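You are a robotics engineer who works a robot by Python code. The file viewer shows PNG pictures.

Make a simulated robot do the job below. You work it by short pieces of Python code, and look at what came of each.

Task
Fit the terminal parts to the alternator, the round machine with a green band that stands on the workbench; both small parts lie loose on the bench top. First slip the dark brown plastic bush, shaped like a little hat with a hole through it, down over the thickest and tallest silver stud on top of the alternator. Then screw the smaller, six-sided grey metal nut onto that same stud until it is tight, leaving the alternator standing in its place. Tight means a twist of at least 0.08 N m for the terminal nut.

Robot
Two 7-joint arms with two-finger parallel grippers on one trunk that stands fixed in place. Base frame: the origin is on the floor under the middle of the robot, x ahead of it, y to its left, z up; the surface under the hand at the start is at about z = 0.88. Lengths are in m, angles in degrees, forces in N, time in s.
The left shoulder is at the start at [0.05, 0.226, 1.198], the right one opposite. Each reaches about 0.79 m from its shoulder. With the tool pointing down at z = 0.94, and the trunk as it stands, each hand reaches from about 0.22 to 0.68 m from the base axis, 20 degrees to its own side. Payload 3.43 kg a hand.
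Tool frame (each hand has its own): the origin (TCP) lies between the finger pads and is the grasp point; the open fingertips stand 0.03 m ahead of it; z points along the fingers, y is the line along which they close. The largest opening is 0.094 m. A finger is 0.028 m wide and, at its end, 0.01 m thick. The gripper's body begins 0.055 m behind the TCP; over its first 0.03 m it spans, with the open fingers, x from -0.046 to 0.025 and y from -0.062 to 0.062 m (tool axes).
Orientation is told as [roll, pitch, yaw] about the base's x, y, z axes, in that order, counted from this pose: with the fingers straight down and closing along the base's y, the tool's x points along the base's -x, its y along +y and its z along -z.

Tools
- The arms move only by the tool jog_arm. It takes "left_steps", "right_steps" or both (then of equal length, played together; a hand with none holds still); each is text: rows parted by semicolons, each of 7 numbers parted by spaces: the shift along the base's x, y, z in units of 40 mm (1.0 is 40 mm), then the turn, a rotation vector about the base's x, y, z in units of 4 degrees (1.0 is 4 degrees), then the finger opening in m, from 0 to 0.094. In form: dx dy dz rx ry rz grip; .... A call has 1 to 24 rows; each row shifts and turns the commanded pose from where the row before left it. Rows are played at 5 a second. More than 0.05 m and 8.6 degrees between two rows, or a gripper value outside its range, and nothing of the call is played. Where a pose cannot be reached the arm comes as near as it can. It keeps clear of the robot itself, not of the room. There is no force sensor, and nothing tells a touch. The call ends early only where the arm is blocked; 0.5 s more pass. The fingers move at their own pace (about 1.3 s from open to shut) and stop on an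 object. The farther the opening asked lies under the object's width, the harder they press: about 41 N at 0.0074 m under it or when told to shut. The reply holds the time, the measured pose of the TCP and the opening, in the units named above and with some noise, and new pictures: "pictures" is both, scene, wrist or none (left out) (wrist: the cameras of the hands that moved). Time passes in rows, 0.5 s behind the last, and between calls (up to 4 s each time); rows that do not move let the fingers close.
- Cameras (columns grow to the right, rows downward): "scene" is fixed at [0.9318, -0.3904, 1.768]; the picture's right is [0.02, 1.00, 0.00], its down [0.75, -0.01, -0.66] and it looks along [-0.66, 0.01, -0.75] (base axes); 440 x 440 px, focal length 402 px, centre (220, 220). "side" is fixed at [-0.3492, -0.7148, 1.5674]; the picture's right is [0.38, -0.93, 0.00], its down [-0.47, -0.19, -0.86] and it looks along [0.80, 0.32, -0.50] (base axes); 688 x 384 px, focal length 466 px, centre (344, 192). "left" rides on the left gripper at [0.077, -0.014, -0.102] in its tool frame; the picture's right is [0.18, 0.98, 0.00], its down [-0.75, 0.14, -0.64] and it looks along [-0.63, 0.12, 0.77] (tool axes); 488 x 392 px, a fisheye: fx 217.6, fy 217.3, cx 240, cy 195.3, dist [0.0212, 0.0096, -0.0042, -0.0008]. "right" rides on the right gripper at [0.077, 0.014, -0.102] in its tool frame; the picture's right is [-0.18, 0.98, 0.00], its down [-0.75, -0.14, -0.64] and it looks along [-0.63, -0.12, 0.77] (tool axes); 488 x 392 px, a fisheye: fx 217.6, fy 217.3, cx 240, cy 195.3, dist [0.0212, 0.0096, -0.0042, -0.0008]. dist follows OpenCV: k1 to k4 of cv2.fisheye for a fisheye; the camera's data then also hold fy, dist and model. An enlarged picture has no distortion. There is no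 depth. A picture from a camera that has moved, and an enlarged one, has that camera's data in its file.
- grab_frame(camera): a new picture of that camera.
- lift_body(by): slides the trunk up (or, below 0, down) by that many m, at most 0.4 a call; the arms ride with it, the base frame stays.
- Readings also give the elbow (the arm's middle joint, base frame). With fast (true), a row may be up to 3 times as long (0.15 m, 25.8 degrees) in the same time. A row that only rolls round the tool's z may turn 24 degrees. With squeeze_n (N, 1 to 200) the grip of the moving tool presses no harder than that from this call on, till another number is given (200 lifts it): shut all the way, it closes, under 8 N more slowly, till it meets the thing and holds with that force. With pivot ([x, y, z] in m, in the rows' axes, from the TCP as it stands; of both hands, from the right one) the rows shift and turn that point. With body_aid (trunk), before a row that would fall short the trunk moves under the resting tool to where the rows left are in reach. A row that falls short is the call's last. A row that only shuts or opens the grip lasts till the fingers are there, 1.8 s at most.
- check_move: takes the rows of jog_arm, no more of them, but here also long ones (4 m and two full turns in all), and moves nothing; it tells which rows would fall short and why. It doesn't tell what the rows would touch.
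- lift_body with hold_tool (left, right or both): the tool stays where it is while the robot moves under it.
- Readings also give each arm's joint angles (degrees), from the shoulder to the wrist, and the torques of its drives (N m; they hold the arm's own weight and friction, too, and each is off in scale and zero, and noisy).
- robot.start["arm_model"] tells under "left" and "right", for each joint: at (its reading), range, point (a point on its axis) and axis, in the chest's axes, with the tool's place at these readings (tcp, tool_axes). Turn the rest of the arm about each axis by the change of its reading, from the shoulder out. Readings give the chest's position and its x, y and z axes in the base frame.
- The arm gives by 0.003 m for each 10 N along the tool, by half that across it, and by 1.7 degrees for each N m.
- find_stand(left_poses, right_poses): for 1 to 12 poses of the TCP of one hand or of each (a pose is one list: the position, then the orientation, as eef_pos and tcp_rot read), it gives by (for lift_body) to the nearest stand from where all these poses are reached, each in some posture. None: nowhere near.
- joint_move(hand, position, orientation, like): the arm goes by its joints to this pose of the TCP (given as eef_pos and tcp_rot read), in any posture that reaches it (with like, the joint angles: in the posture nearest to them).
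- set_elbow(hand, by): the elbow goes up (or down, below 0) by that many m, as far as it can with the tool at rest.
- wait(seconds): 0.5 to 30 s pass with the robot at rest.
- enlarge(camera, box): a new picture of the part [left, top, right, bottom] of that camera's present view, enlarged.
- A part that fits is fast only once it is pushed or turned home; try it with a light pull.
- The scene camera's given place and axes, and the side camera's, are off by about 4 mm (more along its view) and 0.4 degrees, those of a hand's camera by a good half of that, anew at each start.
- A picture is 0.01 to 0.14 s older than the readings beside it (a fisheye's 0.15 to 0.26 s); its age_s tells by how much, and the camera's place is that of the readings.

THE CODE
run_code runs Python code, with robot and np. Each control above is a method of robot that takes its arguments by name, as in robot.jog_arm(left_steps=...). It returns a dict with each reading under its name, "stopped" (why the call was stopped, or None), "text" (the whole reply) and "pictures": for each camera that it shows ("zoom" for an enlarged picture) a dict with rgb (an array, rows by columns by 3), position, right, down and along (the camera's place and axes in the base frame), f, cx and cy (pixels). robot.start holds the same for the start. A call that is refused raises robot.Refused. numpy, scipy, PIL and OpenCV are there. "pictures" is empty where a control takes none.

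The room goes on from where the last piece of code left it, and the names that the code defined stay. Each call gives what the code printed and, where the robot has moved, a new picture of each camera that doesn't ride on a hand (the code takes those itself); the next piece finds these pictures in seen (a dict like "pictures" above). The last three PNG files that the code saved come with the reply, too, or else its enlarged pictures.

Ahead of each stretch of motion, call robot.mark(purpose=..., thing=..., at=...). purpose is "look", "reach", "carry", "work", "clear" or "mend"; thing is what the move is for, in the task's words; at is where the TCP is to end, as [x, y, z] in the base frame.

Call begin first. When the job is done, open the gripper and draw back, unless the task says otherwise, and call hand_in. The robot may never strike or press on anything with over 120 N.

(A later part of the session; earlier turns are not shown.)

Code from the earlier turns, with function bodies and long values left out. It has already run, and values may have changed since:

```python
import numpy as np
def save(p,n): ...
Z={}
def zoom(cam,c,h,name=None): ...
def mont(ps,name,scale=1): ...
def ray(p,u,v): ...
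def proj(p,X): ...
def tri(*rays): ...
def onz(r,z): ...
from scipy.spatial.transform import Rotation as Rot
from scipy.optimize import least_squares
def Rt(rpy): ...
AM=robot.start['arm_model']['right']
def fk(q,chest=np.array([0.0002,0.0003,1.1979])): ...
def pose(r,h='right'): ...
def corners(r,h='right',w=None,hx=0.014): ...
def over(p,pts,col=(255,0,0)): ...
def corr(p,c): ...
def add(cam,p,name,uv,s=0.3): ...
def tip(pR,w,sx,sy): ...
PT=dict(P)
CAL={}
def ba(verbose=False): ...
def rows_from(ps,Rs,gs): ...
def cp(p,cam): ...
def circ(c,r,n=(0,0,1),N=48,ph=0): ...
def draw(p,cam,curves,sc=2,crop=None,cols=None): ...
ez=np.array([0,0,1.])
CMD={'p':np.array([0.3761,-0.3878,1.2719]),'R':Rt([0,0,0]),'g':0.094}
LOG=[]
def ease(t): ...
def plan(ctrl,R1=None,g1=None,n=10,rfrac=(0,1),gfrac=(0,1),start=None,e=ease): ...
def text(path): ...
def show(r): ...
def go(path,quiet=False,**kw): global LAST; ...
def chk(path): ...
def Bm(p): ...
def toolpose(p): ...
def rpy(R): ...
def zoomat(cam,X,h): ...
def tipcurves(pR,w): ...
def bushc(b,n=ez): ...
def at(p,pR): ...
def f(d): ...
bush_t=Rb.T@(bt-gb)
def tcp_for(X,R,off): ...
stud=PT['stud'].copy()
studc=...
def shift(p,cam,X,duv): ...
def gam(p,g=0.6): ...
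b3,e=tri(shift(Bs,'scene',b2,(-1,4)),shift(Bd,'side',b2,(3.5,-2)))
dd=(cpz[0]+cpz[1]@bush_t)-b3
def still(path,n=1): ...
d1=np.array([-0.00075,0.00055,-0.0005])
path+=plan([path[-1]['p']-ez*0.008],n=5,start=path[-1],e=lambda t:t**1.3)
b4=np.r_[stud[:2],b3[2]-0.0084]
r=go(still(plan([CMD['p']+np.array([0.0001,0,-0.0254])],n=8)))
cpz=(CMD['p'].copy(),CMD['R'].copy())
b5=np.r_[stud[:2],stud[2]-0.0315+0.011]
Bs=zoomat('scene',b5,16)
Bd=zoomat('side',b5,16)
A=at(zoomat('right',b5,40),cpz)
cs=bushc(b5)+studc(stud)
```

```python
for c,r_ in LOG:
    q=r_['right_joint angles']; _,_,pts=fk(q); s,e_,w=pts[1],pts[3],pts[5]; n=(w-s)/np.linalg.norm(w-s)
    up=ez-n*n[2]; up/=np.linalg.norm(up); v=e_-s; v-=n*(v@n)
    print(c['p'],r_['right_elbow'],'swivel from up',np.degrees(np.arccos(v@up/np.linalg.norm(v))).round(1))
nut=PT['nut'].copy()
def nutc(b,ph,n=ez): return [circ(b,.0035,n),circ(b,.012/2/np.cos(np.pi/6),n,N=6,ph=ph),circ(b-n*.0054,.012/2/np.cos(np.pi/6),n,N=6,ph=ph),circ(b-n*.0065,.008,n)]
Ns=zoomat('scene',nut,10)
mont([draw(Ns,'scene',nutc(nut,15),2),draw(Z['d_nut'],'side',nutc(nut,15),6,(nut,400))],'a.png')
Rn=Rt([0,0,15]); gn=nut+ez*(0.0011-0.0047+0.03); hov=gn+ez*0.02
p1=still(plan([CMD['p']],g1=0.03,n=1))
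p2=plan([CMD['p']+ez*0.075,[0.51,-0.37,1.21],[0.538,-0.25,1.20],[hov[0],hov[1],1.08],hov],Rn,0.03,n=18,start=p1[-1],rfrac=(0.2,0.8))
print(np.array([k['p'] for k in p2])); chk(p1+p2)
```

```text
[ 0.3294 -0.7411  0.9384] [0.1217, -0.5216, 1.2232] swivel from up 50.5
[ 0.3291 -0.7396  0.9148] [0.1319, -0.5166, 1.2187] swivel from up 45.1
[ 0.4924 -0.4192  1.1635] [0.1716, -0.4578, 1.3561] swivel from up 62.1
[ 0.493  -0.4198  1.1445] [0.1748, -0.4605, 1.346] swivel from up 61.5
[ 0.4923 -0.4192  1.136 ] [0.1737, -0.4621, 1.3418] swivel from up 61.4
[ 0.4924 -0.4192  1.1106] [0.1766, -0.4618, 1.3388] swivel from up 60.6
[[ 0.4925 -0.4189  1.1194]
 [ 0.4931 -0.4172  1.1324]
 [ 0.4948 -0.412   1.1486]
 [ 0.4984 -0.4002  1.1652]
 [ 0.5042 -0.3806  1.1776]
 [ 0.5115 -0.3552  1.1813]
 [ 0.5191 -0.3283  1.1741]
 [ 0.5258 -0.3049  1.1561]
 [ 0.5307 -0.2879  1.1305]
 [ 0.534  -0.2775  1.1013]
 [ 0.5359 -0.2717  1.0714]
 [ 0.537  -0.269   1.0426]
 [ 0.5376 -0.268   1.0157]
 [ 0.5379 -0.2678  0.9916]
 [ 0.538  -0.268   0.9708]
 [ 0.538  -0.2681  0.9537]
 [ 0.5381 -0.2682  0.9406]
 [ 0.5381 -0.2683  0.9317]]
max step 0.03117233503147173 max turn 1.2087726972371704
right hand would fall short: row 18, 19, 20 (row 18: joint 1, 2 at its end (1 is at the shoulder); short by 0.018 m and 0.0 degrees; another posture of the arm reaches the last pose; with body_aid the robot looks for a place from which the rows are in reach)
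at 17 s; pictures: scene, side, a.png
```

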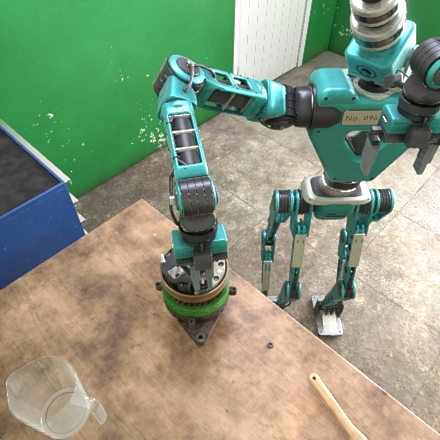

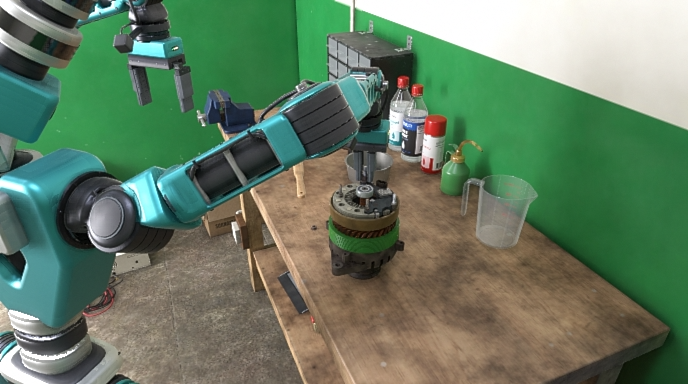

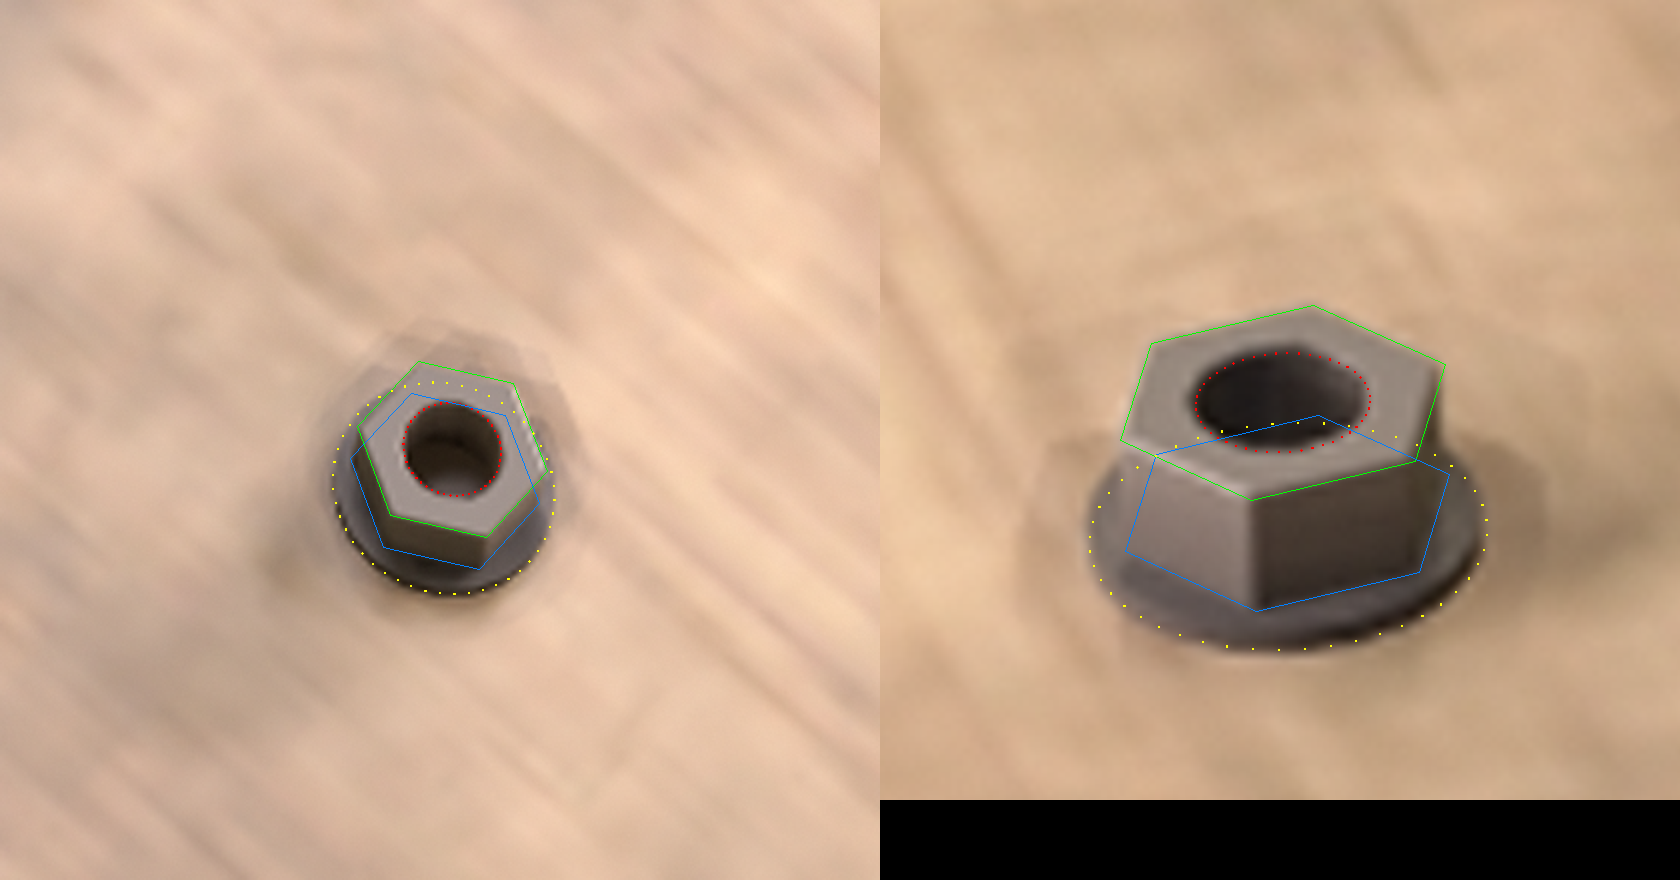

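```python
rng=np.array(AM['range'])
def swiv(q,ch):
    _,_,pts=fk(q,ch); s,e_,w=pts[1],pts[3],pts[5]; n=(w-s)/np.linalg.norm(w-s)
    up=ez-n*n[2]; up/=np.linalg.norm(up); v=e_-s; v-=n*(v@n); return np.degrees(np.arctan2(v@np.cross(n,up),v@up)),pts
def ik(p,R,q0,sw,dz=0):
    ch=np.array([0.0002,0.0003,1.1979+dz])
    def f(q):
        a,B,_=fk(q,ch); return np.r_[(a-p)*1000,np.degrees(Rot.from_matrix(B@R.T).as_rotvec())*3,swiv(q,ch)[0]-sw]
    s=least_squares(f,q0); return s.x,swiv(s.x,ch)[1],s.cost
def clear(pts):
    c=np.array([0.4388,-0.4383]); m=9
    for a,b in((pts[1],pts[3]),(pts[3],pts[5])):
        for t in np.linspace(0,1,40):
            X=a+(b-a)*t; m=min(m,np.hypot(max(np.linalg.norm(X[:2]-c)-0.08,0),max(X[2]-1.1,0)))
    return m
q0=np.array(LAST['right_joint angles']); print(swiv(q0,np.array([0,0,1.198]))[0])
for dz in (0,-0.06,-0.08,-0.10):
    for sw in (20,35,50,60,70):
        q,pts,c=ik(gn,Rn,q0,sw,dz); print(dz,sw,q.round(0),pts[3].round(3),'clear',round(clear(pts),3),round(c,3))
for dz in (0.04,0.06,0.08,0.10):
    p2=plan([CMD['p']+ez*0.075,[0.51,-0.37,1.21],[0.538,-0.25,1.20],[hov[0],hov[1],1.08],gn+ez*dz],Rn,0.03,n=16,start=p1[-1],rfrac=(0.2,0.8)); chk(p1+p2)
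```

```text
60.59014155262268
0 20 [-66. 164.  14.  75. 151. -44.  -2.] [ 0.325 -0.306  1.301] clear 0.101 0.0
0 35 [-69. 155.  27.  75. 132. -50.   8.] [ 0.318 -0.344  1.282] clear 0.09 0.0
0 50 [-75. 148.  42.  75. 117. -57.  14.] [ 0.309 -0.376  1.253] clear 0.077 0.0
0 60 [-80. 144.  53.  75. 107. -63.  17.] [ 0.303 -0.392  1.23 ] clear 0.067 0.0
0 70 [-87. 141.  65.  75.  99. -69.  18.] [ 0.297 -0.403  1.204] clear 0.056 0.0
-0.06 20 [-57. 164.  13.  78. 153. -49.  -3.] [ 0.307 -0.307  1.28 ] clear 0.097 0.0
-0.06 35 [-61. 155.  26.  78. 136. -55.   6.] [ 0.302 -0.346  1.26 ] clear 0.085 0.0
-0.06 50 [-66. 147.  41.  78. 120. -62.  13.] [ 0.297 -0.379  1.229] clear 0.07 0.0
-0.06 60 [-72. 143.  52.  78. 111. -68.  16.] [ 0.293 -0.396  1.205] clear 0.058 0.0
-0.06 70 [-78. 140.  64.  78. 103. -74.  18.] [ 0.29  -0.408  1.178] clear 0.045 0.0
-0.08 20 [-55. 164.  13.  78. 154. -51.  -4.] [ 0.3   -0.307  1.271] clear 0.096 0.0
-0.08 35 [-58. 155.  26.  78. 137. -57.   6.] [ 0.296 -0.346  1.251] clear 0.083 0.0
-0.08 50 [-64. 147.  41.  78. 122. -64.  13.] [ 0.292 -0.379  1.22 ] clear 0.067 0.0
-0.08 60 [-69. 143.  52.  78. 113. -70.  16.] [ 0.29  -0.396  1.196] clear 0.055 0.0
-0.08 70 [-76. 140.  64.  78. 104. -76.  18.] [ 0.288 -0.409  1.169] clear 0.042 0.0
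-0.1 20 [-52. 164.  13.  78. 155. -54.  -4.] [ 0.294 -0.306  1.262] clear 0.095 0.0
-0.1 35 [-55. 155.  26.  78. 138. -59.   5.] [ 0.29  -0.346  1.241] clear 0.081 0.0
-0.1 50 [-61. 147.  40.  78. 123. -66.  12.] [ 0.288 -0.379  1.211] clear 0.064 0.0
-0.1 60 [-67. 143.  51.  78. 114. -72.  16.] [ 0.286 -0.396  1.186] clear 0.052 0.0
-0.1 70 [-73. 140.  63.  78. 106. -78.  18.] [ 0.285 -0.409  1.159] clear 0.038 0.0
max step 0.033360115685371464 max turn 1.3558611348422491
right hand would fall short: row 17, 18 (row 17: joint 1, 2 at its end (1 is at the shoulder); short by 0.009 m and 0.0 degrees; another posture of the arm reaches the last pose; with body_aid the robot looks for a place from which the rows are in reach)
max step 0.0317052559712957 max turn 1.3558611348422491
every row is in reach
max step 0.030060413396582296 max turn 1.3558611348422491
every row is in reach
max step 0.028430380420203207 max turn 1.3558611348422491
every row is in reach
at 17 s; pictures: scene, side
```

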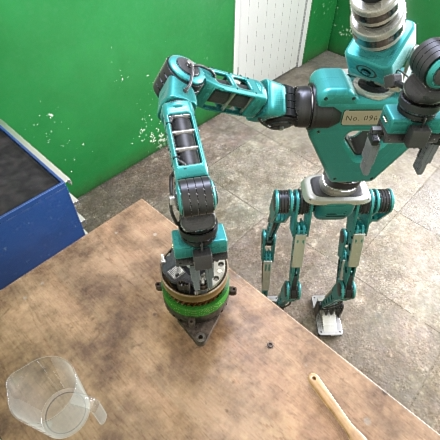

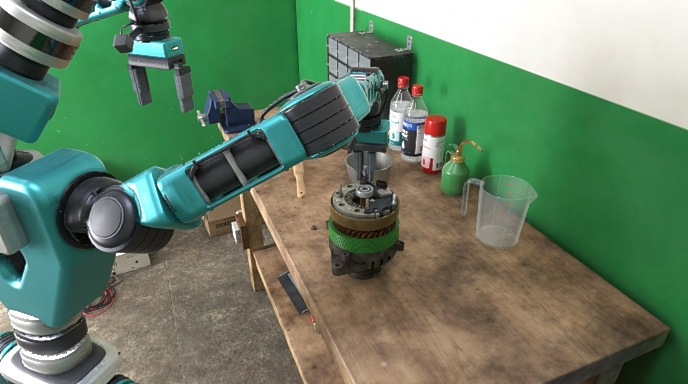

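```python
def lift(by):
    global LAST
    z0=LAST['chest position'][2]
    r=robot.lift_body(by=by); CMD['p']=CMD['p']+ez*by; LAST=r; show(r); print('elbow',r['right_elbow']); return r
p1=plan([CMD['p']],g1=0.028,n=1)
p2=plan([CMD['p']+ez*0.08,[0.505,-0.39,1.21],[0.538,-0.25,1.21],[hov[0],hov[1],1.12],hov+ez*0.08],Rn,0.028,n=14,start=p1[-1],rfrac=(0.2,0.85))
print(np.array([k['p'] for k in p2]))
if chk(p1+p2):
    robot.mark(purpose='clear',thing='dark brown plastic bush',at=p2[2]['p'].tolist())
    go(p1)
    robot.mark(purpose='reach',thing='grey metal nut',at=gn.tolist())
    r=go(p2); print(r['right_elbow'])
    Bs=zoomat('scene',b5,16); Bd=zoomat('side',b5,16)
    cs=bushc(b5)+studc(stud)
    mont([draw(gam(Bs,.75),'scene',cs,2),draw(gam(Bd,.75),'side',cs,2,(b5,380))],'a.png')
    print(clear([np.array(x)-ez*0.1 for x in fk(r['right_joint angles'])[2]]))
```

```text
[[ 0.4925 -0.419   1.121 ]
 [ 0.4931 -0.4173  1.1371]
 [ 0.4952 -0.411   1.1576]
 [ 0.5004 -0.3944  1.1771]
 [ 0.5082 -0.3675  1.1875]
 [ 0.5171 -0.3362  1.1858]
 [ 0.5254 -0.3067  1.1716]
 [ 0.5318 -0.285   1.1464]
 [ 0.5354 -0.2735  1.1161]
 [ 0.5372 -0.269   1.0863]
 [ 0.5378 -0.268   1.06  ]
 [ 0.538  -0.268   1.0383]
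 [ 0.538  -0.2682  1.0221]
 [ 0.5381 -0.2683  1.0117]]
max step 0.03386380296960114 max turn 1.443420419611442
every row is in reach
t 17.2 stopped None pos [0.4915, -0.4206, 1.1094] rot [0.0, -8.0, 9.9] w 0.0288 
 q [-36.5, 126.4, 28.1, 83.8, 120.2, -72.4, 1.3] tq [11.11, 7.12, 5.22, -2.96, 0.08, 0.08, 0.05] chest 1.1979 | cmd [ 0.4924 -0.4192  1.1106]
t 20.3 stopped None pos [0.5377, -0.2694, 1.0108] rot [-0.3, 0.0, 14.8] w 0.0288 
 q [-62.8, 145.6, 43.8, 78.4, 119.7, -67.9, 14.1] tq [15.05, 1.75, 4.65, -2.73, 0.01, -0.02, 0.05] chest 1.1971 | cmd [ 0.5381 -0.2683  1.0117]
[0.2877, -0.387, 1.302]
0.060414867527232664
at 20 s; pictures: scene, side, a.png
```

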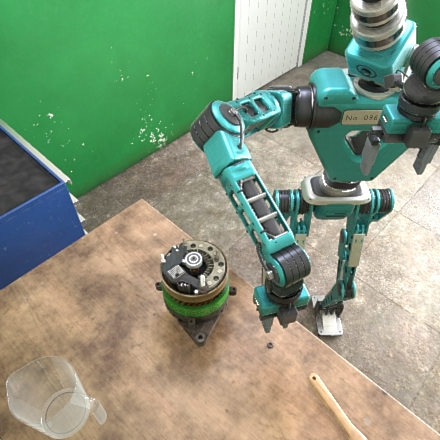

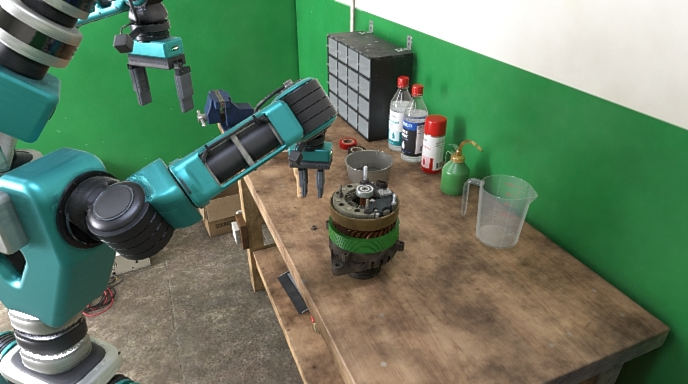

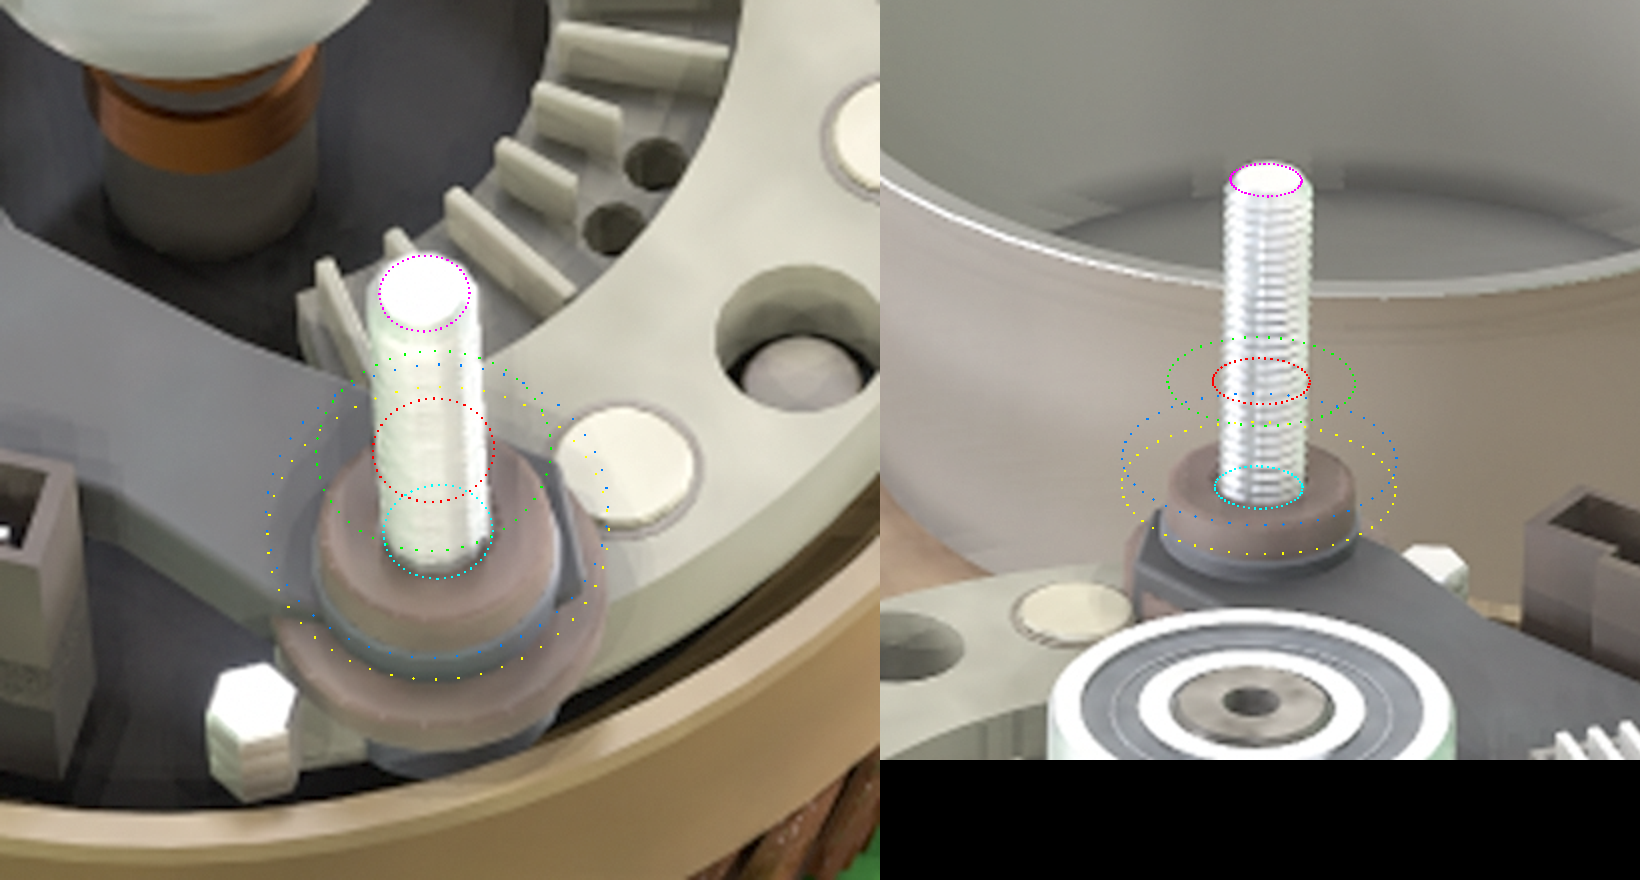

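```python
r=lift(-0.08)
r=robot.wait(seconds=0.5); show(r); LAST=r
cpz=(CMD['p'].copy(),CMD['R'].copy())
A=at(zoomat('right',nut+ez*.012,36),cpz); Bs=zoomat('scene',nut+ez*.012,16); Bd=zoomat('side',nut+ez*.012,16)
cs=nutc(nut,15)+tipcurves(cpz,r['right_width'])
mont([draw(gam(Bs,.75),'scene',cs,2),draw(gam(Bd,.75),'side',cs,2,(nut+ez*.012,380))],'a.png')
mont([draw(gam(A,.8),'right',cs,2)],'b.png')
```

```text
t 21.8 stopped None pos [0.5355, -0.268, 0.9328] rot [-0.2, -0.2, 14.9] w 0.0288 
 q [-62.8, 145.4, 44.2, 78.5, 119.5, -68.1, 14.3] tq [14.49, 1.64, 4.34, -3.12, -0.01, -0.01, 0.04] chest 1.116 | cmd [ 0.5381 -0.2683  0.9317]
elbow [0.2858, -0.3878, 1.221]
t 22.3 stopped None pos [0.5376, -0.2684, 0.9305] rot [-0.2, -0.1, 14.9] w 0.0288 
 q [-62.9, 145.5, 44.2, 78.4, 119.5, -68.1, 14.2] tq [14.64, 1.85, 4.71, -3.16, 0.13, -0.13, 0.0] chest 1.116 | cmd [ 0.5381 -0.2683  0.9317]
at 22 s; pictures: scene, side, a.png, b.png
```

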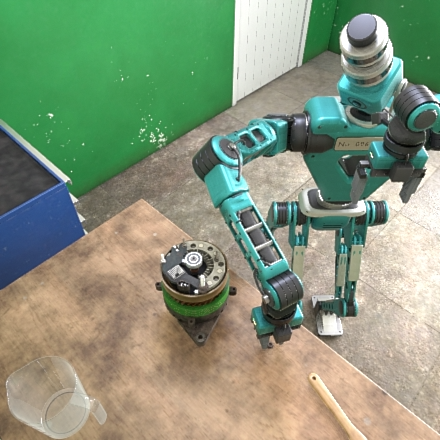

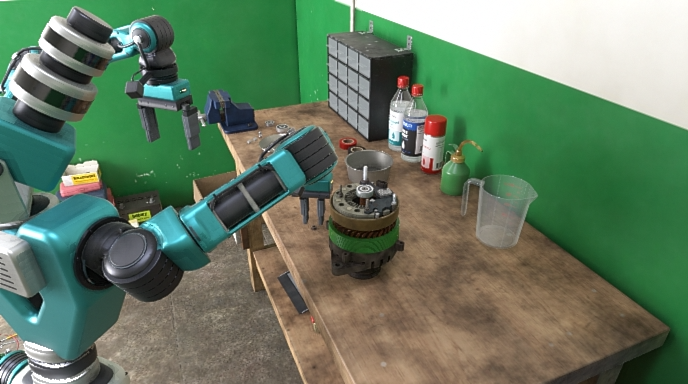

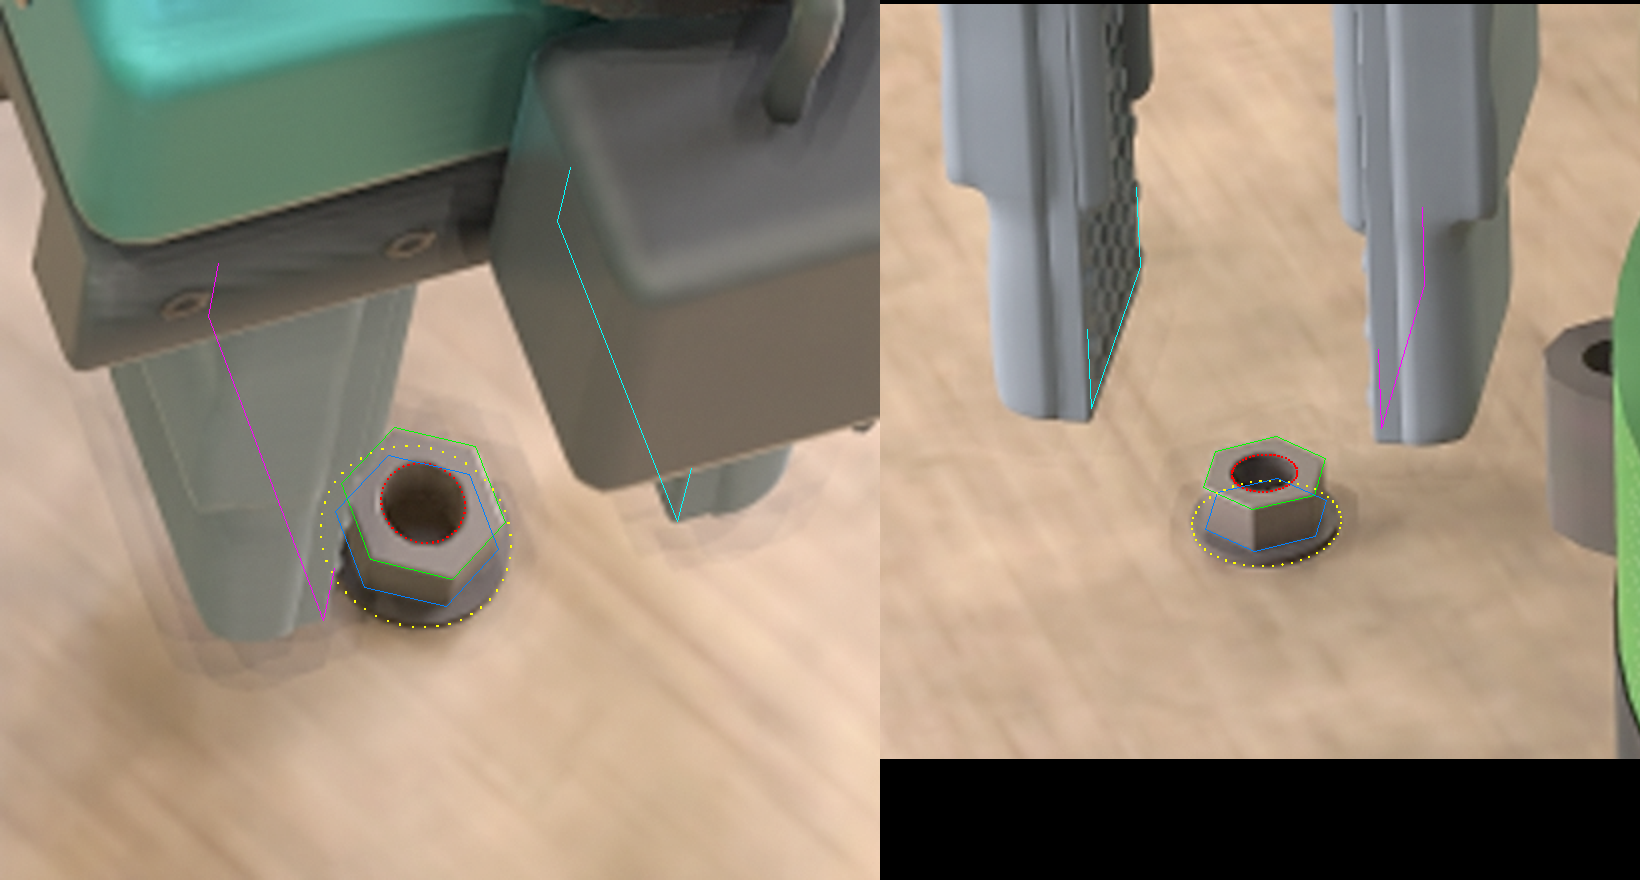

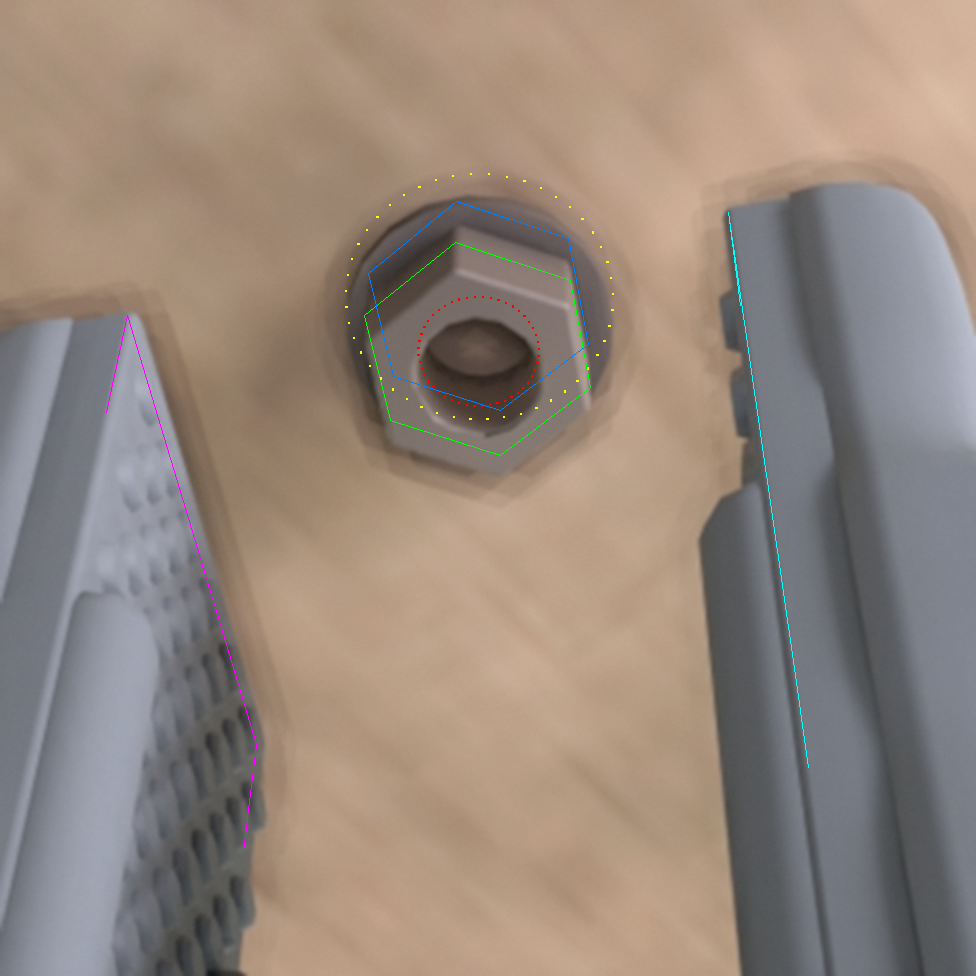

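```python
w=r['right_width']; g=CAL['g']
def cn(sx,sy): return cpz[0]+cpz[1]@np.array([sx*g[0],sy*(w/2+g[1]),g[2]])
qs,qd,qa=cp(Bs,'scene'),cp(Bd,'side'),cp(A,'right')
ob=[(qs,cn(-1,-1),(1,1.5)),(qs,cn(-1,1),(-1,0)),(qd,cn(1,1),(-1.5,6.5)),(qd,cn(1,-1),(-3.5,6.5))]
def f(d):
    o=[(proj(q,X+d/1000)-proj(q,X)-np.array(u))/1.5 for q,X,u in ob]
    o.append((proj(qa,nut-d/1000)-proj(qa,nut)-np.array([-.5,11.5]))/1.5); return np.concatenate(o)
s=least_squares(f,np.zeros(3)); print(s.x,s.fun); dl=s.x/1000
nt=nut-dl; gn=nt+ez*(0.03-0.0046); print(gn)
path=plan([gn],n=5,g1=0.022); path=still(path); path+=[dict(path[-1],g=0.0)]; path=still(path)
if chk(path):
    robot.mark(purpose='reach',thing='grey metal nut',at=gn.tolist())
    r=go(path,squeeze_n=25)
    cpz=(CMD['p'].copy(),CMD['R'].copy())
    A=at(zoomat('right',nt,30),cpz); Bs=zoomat('scene',nut,14); Bd=zoomat('side',nut,14)
    cs=nutc(nut,15)+tipcurves((cpz[0]+dl,cpz[1]),r['right_width'])
    mont([draw(gam(Bs,.75),'scene',cs,2),draw(gam(Bd,.75),'side',cs,2,(nut,380))],'a.png')
    mont([draw(gam(A,.8),'right',nutc(nt,15)+tipcurves(cpz,r['right_width']),2)],'b.png')
```

```text
[-0.6005  0.1604 -1.4824] [-0.7745 -0.8281  0.3632  0.2257 -0.0956  0.4291  1.2082  0.4408 -0.9073
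 -0.5459]
[ 0.5387 -0.2684  0.9122]
max step 0.005395676945274105 max turn 0.0
every row is in reach
t 24.5 stopped None pos [0.5381, -0.2678, 0.9108] rot [0.1, 0.0, 14.8] w 0.011 
 q [-65.3, 145.5, 43.9, 77.9, 119.0, -65.9, 13.9] tq [15.02, 1.13, 4.71, -2.95, 0.08, -0.09, 0.03] chest 1.116 | cmd [ 0.5387 -0.2684  0.9122]
at 25 s; pictures: scene, side, a.png, b.png
```

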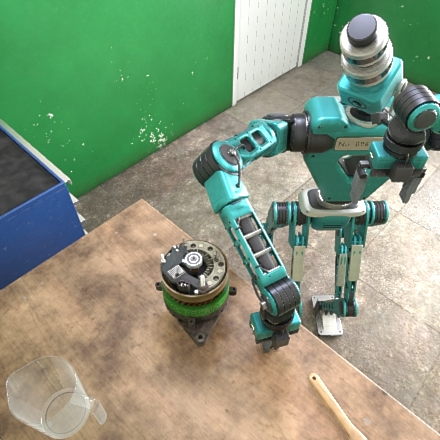

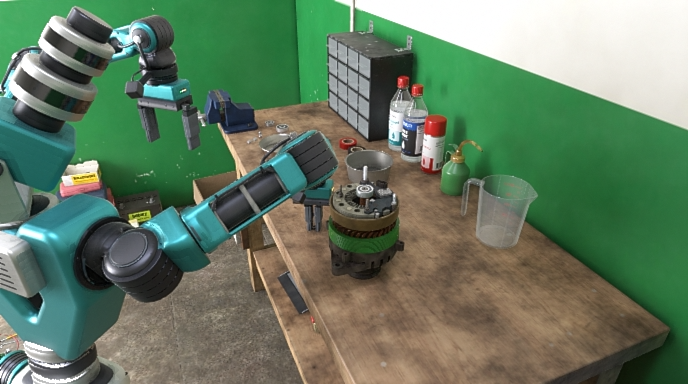

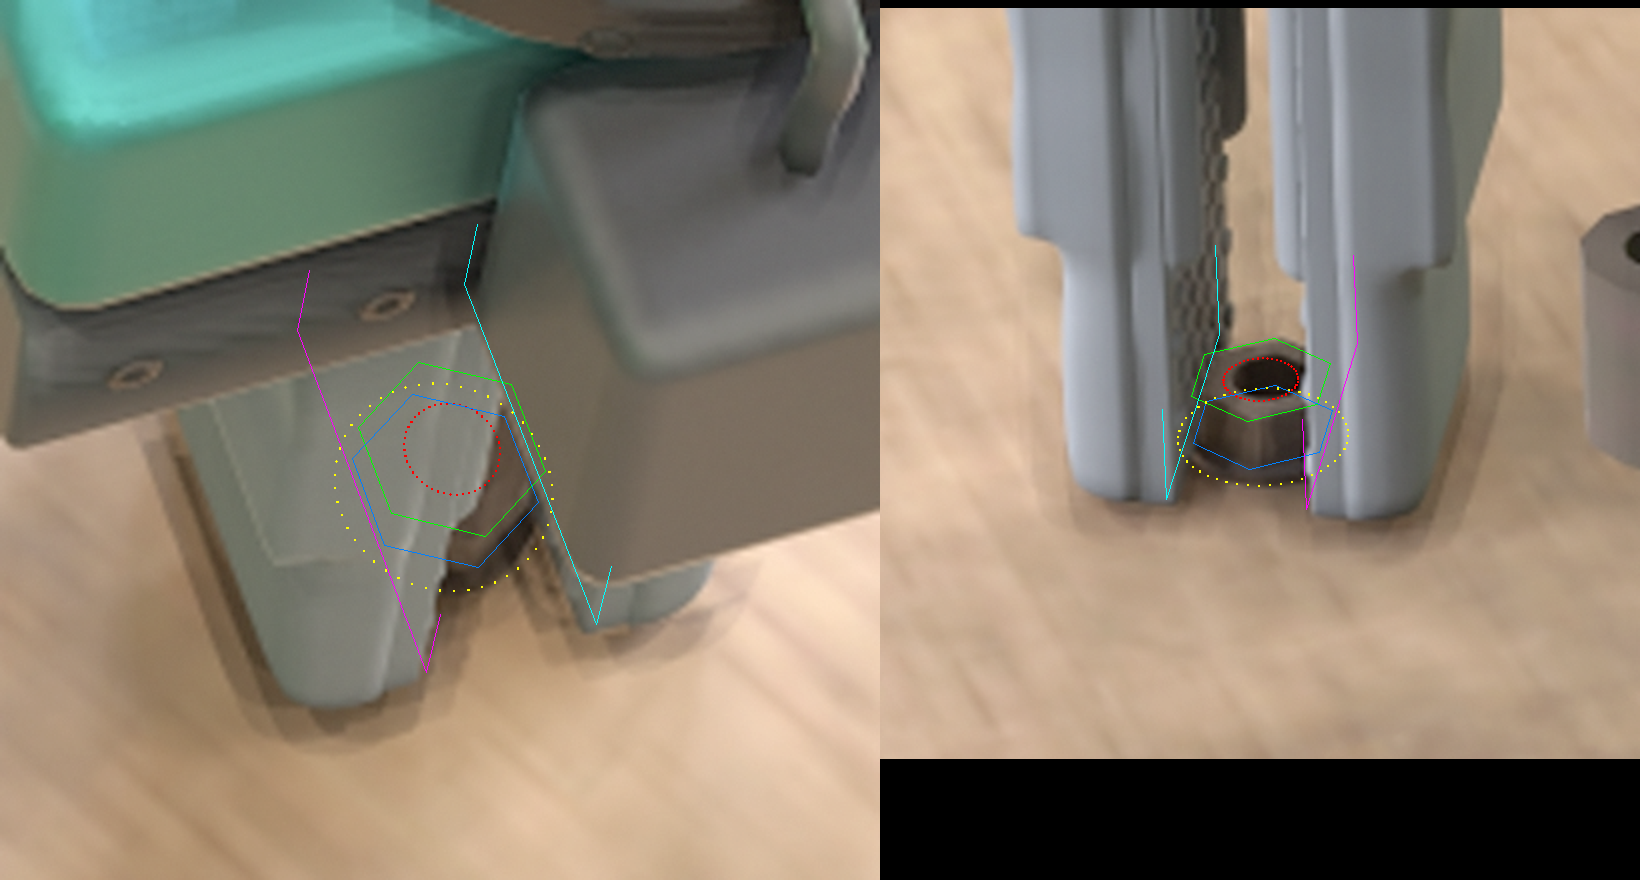

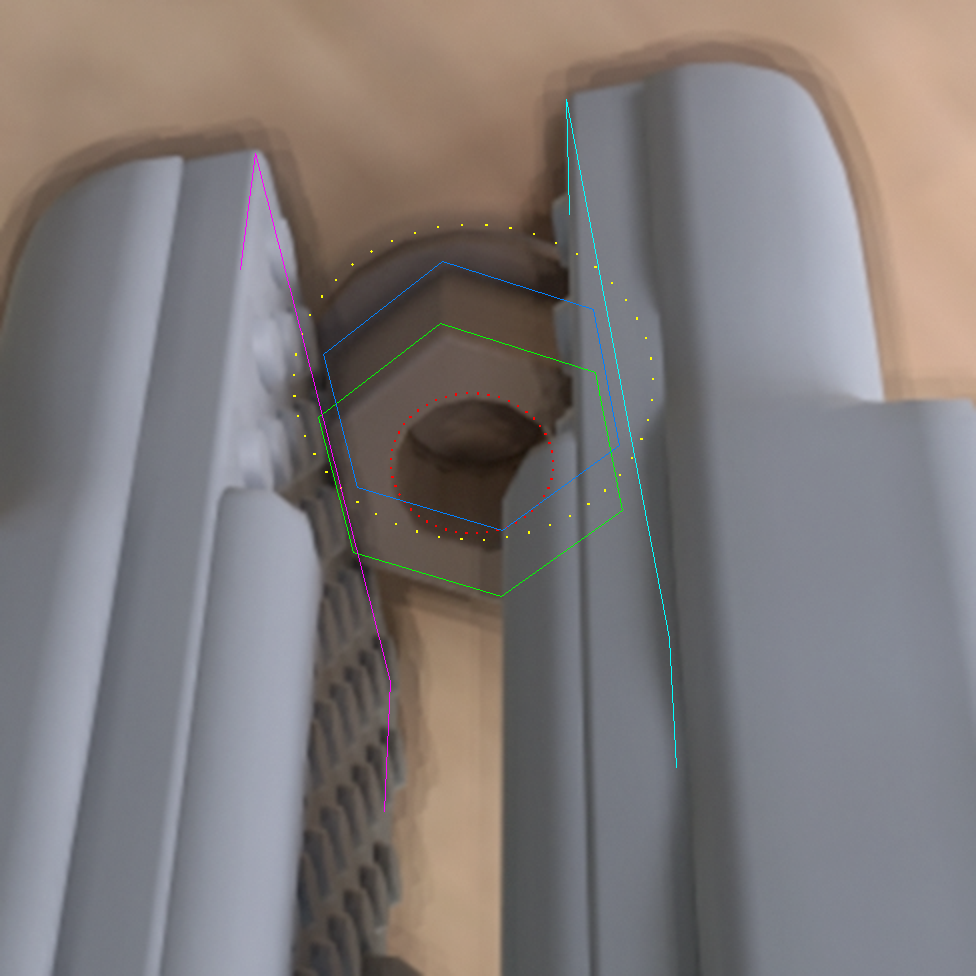

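```python
def intool(p,pR,uv,z):
    o,d=ray(cp(p,'right'),*uv); o=pR[1].T@(o-pR[0]); d=pR[1].T@d; return o+d*(z-o[2])/d[2]
uv=proj(cp(A,'right'),nt)+np.array([2,4.5]); nut_t=intool(A,cpz,uv,0.025); print('nut top in tool',nut_t)
for yaw in (165,-150):
    q,pts,c=ik(stud+ez*0.03,Rt([0,0,yaw]),np.r_[q0[:6],10-yaw],60); print(yaw,q.round(0),c)
Rq=Rt([0,0,165])
studcmd=stud+np.array([0.0,0.0,0.0011])
hov=tcp_for(studcmd+ez*(0.0065+0.016),Rq,nut_t); print(hov)
robot.mark(purpose='carry',thing='grey metal nut',at=tcp_for(studcmd+ez*0.0065,Rq,nut_t).tolist())
r=lift(0.08)
path=plan([CMD['p']+ez*0.15,[0.535,-0.28,1.21],[hov[0]+0.003,hov[1]+0.01,1.22],hov],n=22)
y0=15
for i,k in enumerate(path):
    t=(i+1)/22; u=np.interp(t,[0,0.1,0.2,0.9,1],[0,0.05,0.16,0.945,1]); k['R']=Rt([0,0,y0+150*u])
path=still(path,2)
print(np.array([k['p'] for k in path]))
A=zoomat('right',CMD['p']+CMD['R']@nut_t,30); save(A,'a.png')
chk(path)
```

```text
nut top in tool [-0.0002  0.0001  0.025 ]
165 [ -42.  132.   34.   73.  123.  -85. -157.] 1.1843822874390707e-25
-150 [-42. 132.  34.  73. 123. -85. 158.] 3.240551939795565e-25
[ 0.4967 -0.4184  1.1554]
t 26.1 stopped None pos [0.5375, -0.2697, 0.9914] rot [0.1, 0.0, 14.8] w 0.011 
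 q [-64.9, 145.8, 43.3, 78.0, 119.5, -65.6, 13.8] tq [15.66, 0.79, 4.84, -2.96, 0.19, -0.17, -0.02] chest 1.196 | cmd [ 0.5387 -0.2684  0.9922]
elbow [0.2914, -0.3832, 1.2943]
[[ 0.5387 -0.2684  0.9978]
 [ 0.5386 -0.2685  1.0058]
 [ 0.5386 -0.2686  1.0159]
 [ 0.5385 -0.2688  1.0282]
 [ 0.5384 -0.2693  1.0424]
 [ 0.5381 -0.2702  1.0584]
 [ 0.5377 -0.2717  1.0758]
 [ 0.537  -0.2742  1.0944]
 [ 0.5358 -0.2783  1.1137]
 [ 0.5341 -0.2844  1.1331]
 [ 0.5316 -0.2933  1.1516]
 [ 0.5282 -0.3055  1.168 ]
 [ 0.524  -0.3206  1.1809]
 [ 0.5192 -0.3377  1.1895]
 [ 0.5143 -0.3553  1.1936]
 [ 0.5097 -0.3721  1.1937]
 [ 0.5055 -0.3872  1.1903]
 [ 0.502  -0.3995  1.1842]
 [ 0.4995 -0.4086  1.1764]
 [ 0.4979 -0.4143  1.1682]
 [ 0.4971 -0.4172  1.1609]
 [ 0.4967 -0.4184  1.1554]
 [ 0.4967 -0.4184  1.1554]
 [ 0.4967 -0.4184  1.1554]]
max step 0.0207081013466008 max turn 7.646103896103926
every row is in reach
at 26 s; pictures: scene, side, a.png
```

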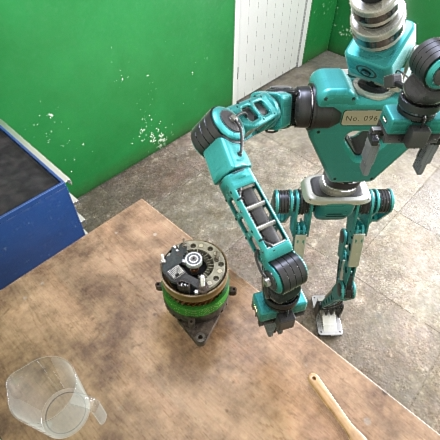

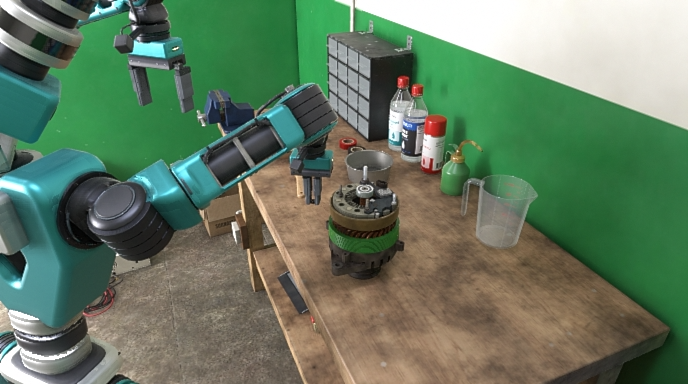

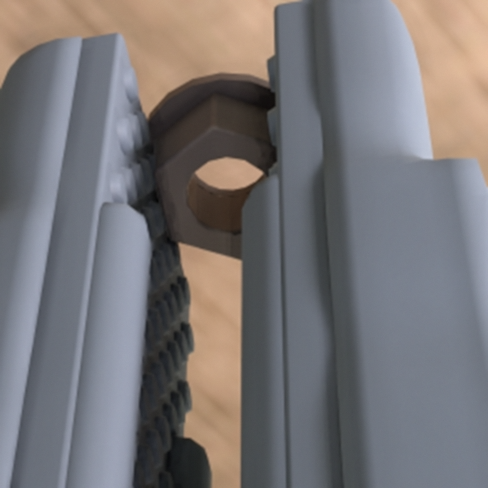

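```python
r=go(path)
def look3(X,hs=14,hw=32):
    global A,Bs,Bd,cpz
    cpz=(CMD['p'].copy(),CMD['R'].copy())
    p=at(robot.grab_frame(camera='right')['pictures']['right'],cpz); c=proj(cp(p,'right'),X)
    A=at(zoom('right',[int(round(c[0])),int(round(c[1]))],hw),cpz); Bs=zoomat('scene',X,hs); Bd=zoomat('side',X,hs)
look3(stud+ez*0.008,16,34)
def studc(b): return [circ(b,.0029),circ(b-ez*.001,.004),circ(b-ez*.031,.0085)]
nw=cpz[0]+cpz[1]@nut_t
cs=nutc(nw,165)+tipcurves(cpz,r['right_width'])+studc(stud)
mont([draw(gam(Bs,.75),'scene',cs,2),draw(gam(Bd,.75),'side',cs,2,(stud+ez*0.008,380))],'a.png')
mont([draw(gam(A,.8),'right',cs,2)],'b.png')
```

```text
t 30.9 stopped None pos [0.4954, -0.4188, 1.155] rot [0.2, 0.1, 165.0] w 0.011 
 q [-51.4, 125.7, 56.3, 72.1, 110.5, -95.7, -152.7] tq [12.12, 5.3, 5.15, -2.14, 0.09, 0.0, 0.06] chest 1.198 | cmd [ 0.4967 -0.4184  1.1554]
at 31 s; pictures: scene, side, a.png, b.png
```

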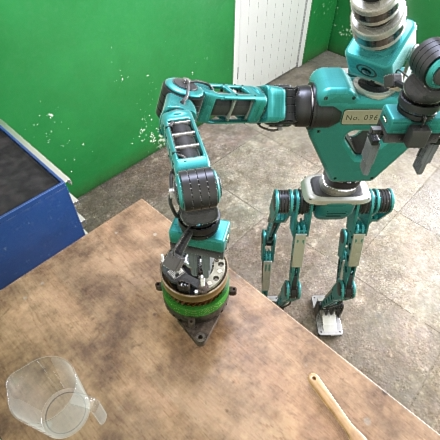

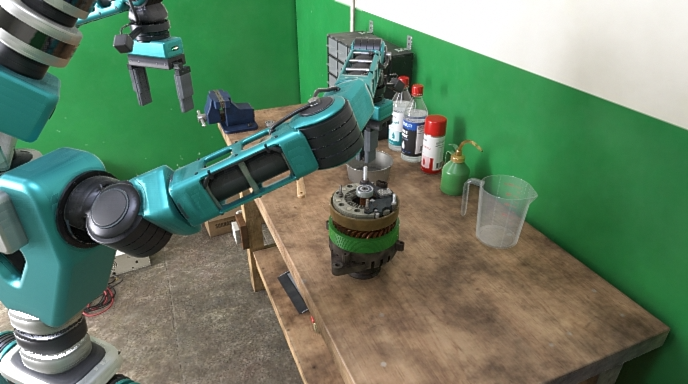

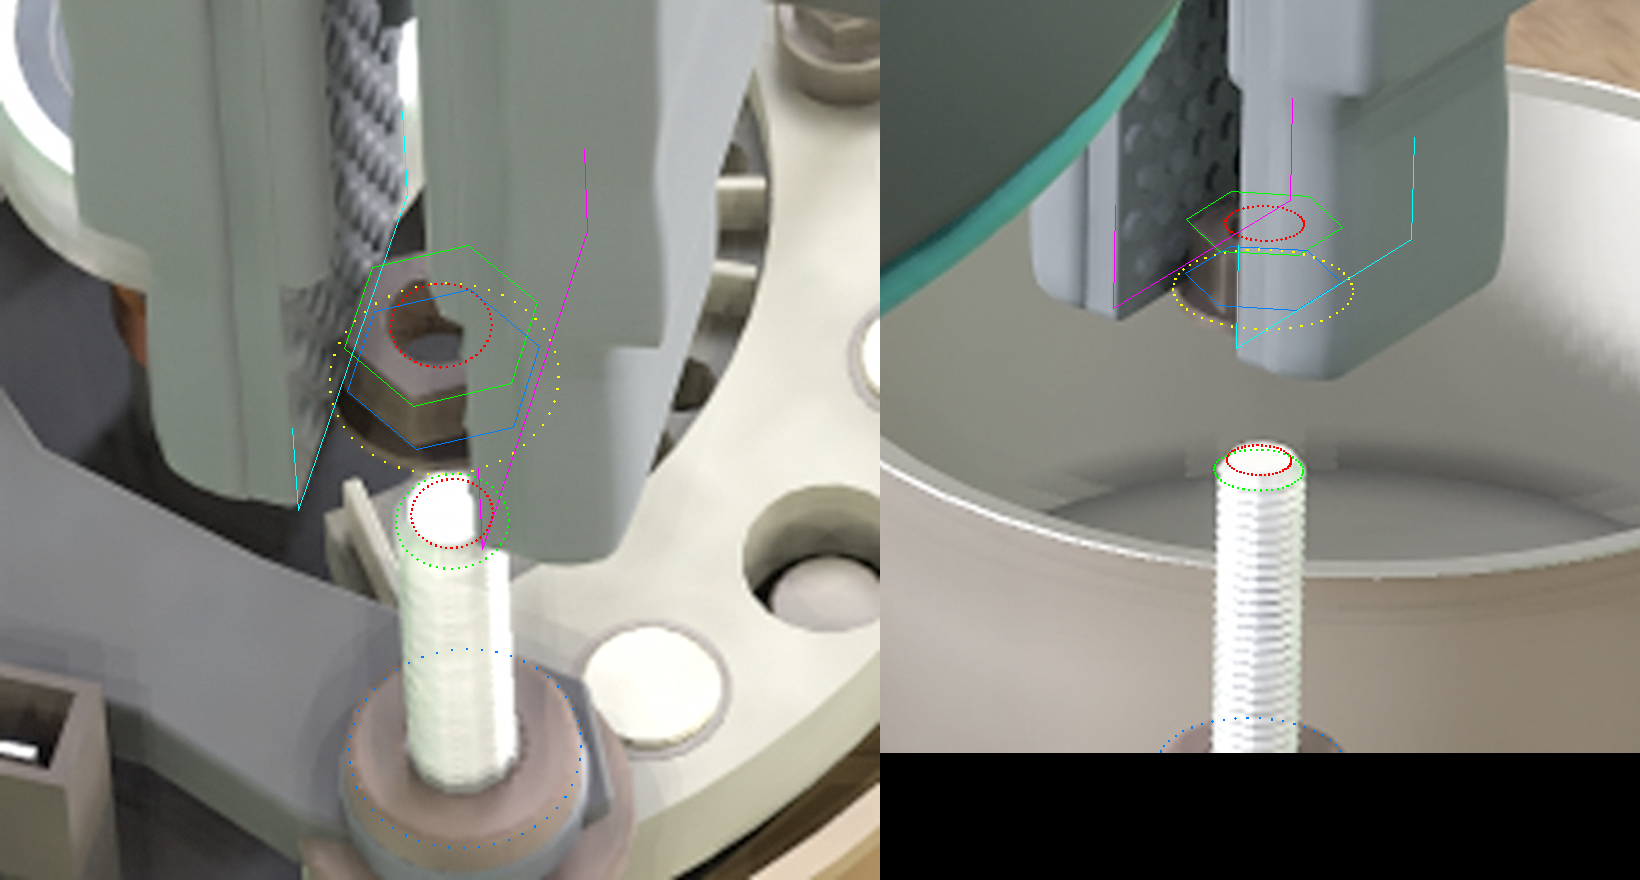

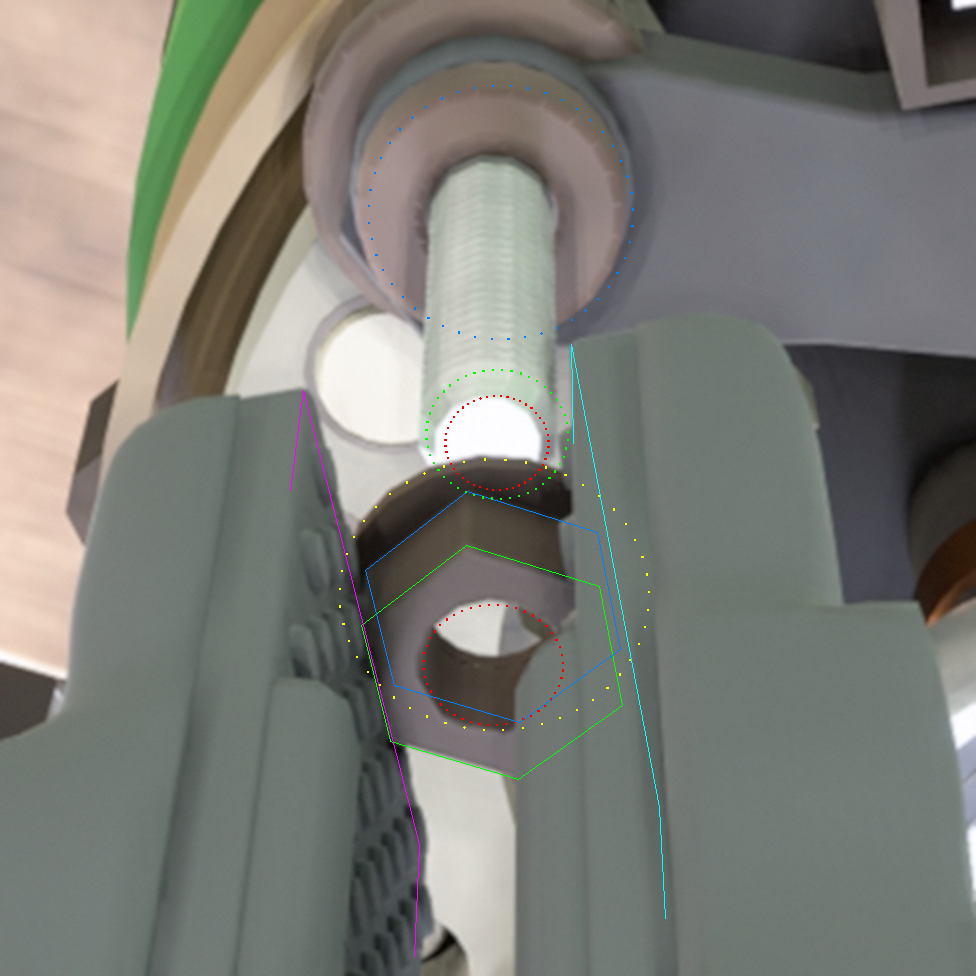

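```python
r=go(still(plan([CMD['p']+np.array([0.0003,0.0003,-0.015])],n=4),2))
look3(stud,14,30)
st=stud+np.array([0,-0.0001,0.0003]); dl=np.array([-0.00035,-0.0004,-0.0004])
nw=cpz[0]+cpz[1]@nut_t; print(nw+dl-st)
cs=nutc(nw+dl,165)+tipcurves((cpz[0]+dl,cpz[1]),r['right_width'])+studc(st)
mont([draw(gam(Bs,.75),'scene',cs,2),draw(gam(Bd,.75),'side',cs,2,(stud,380))],'a.png')
mont([draw(gam(A,.8),'right',nutc(nw,165)+tipcurves(cpz,r['right_width'])+studc(st-dl)+[circ(st-dl-ez*.015,.004)],2)],'b.png')
```

```text
t 32.2 stopped None pos [0.4957, -0.4184, 1.1405] rot [0.2, 0.0, 165.0] w 0.011 
 q [-52.5, 125.0, 55.7, 73.5, 110.1, -93.8, -152.1] tq [12.42, 4.36, 5.28, -2.1, 0.03, 0.02, 0.01] chest 1.198 | cmd [ 0.497  -0.4181  1.1404]
[-0.      0.      0.0079]
at 32 s; pictures: scene, side, a.png, b.png
```

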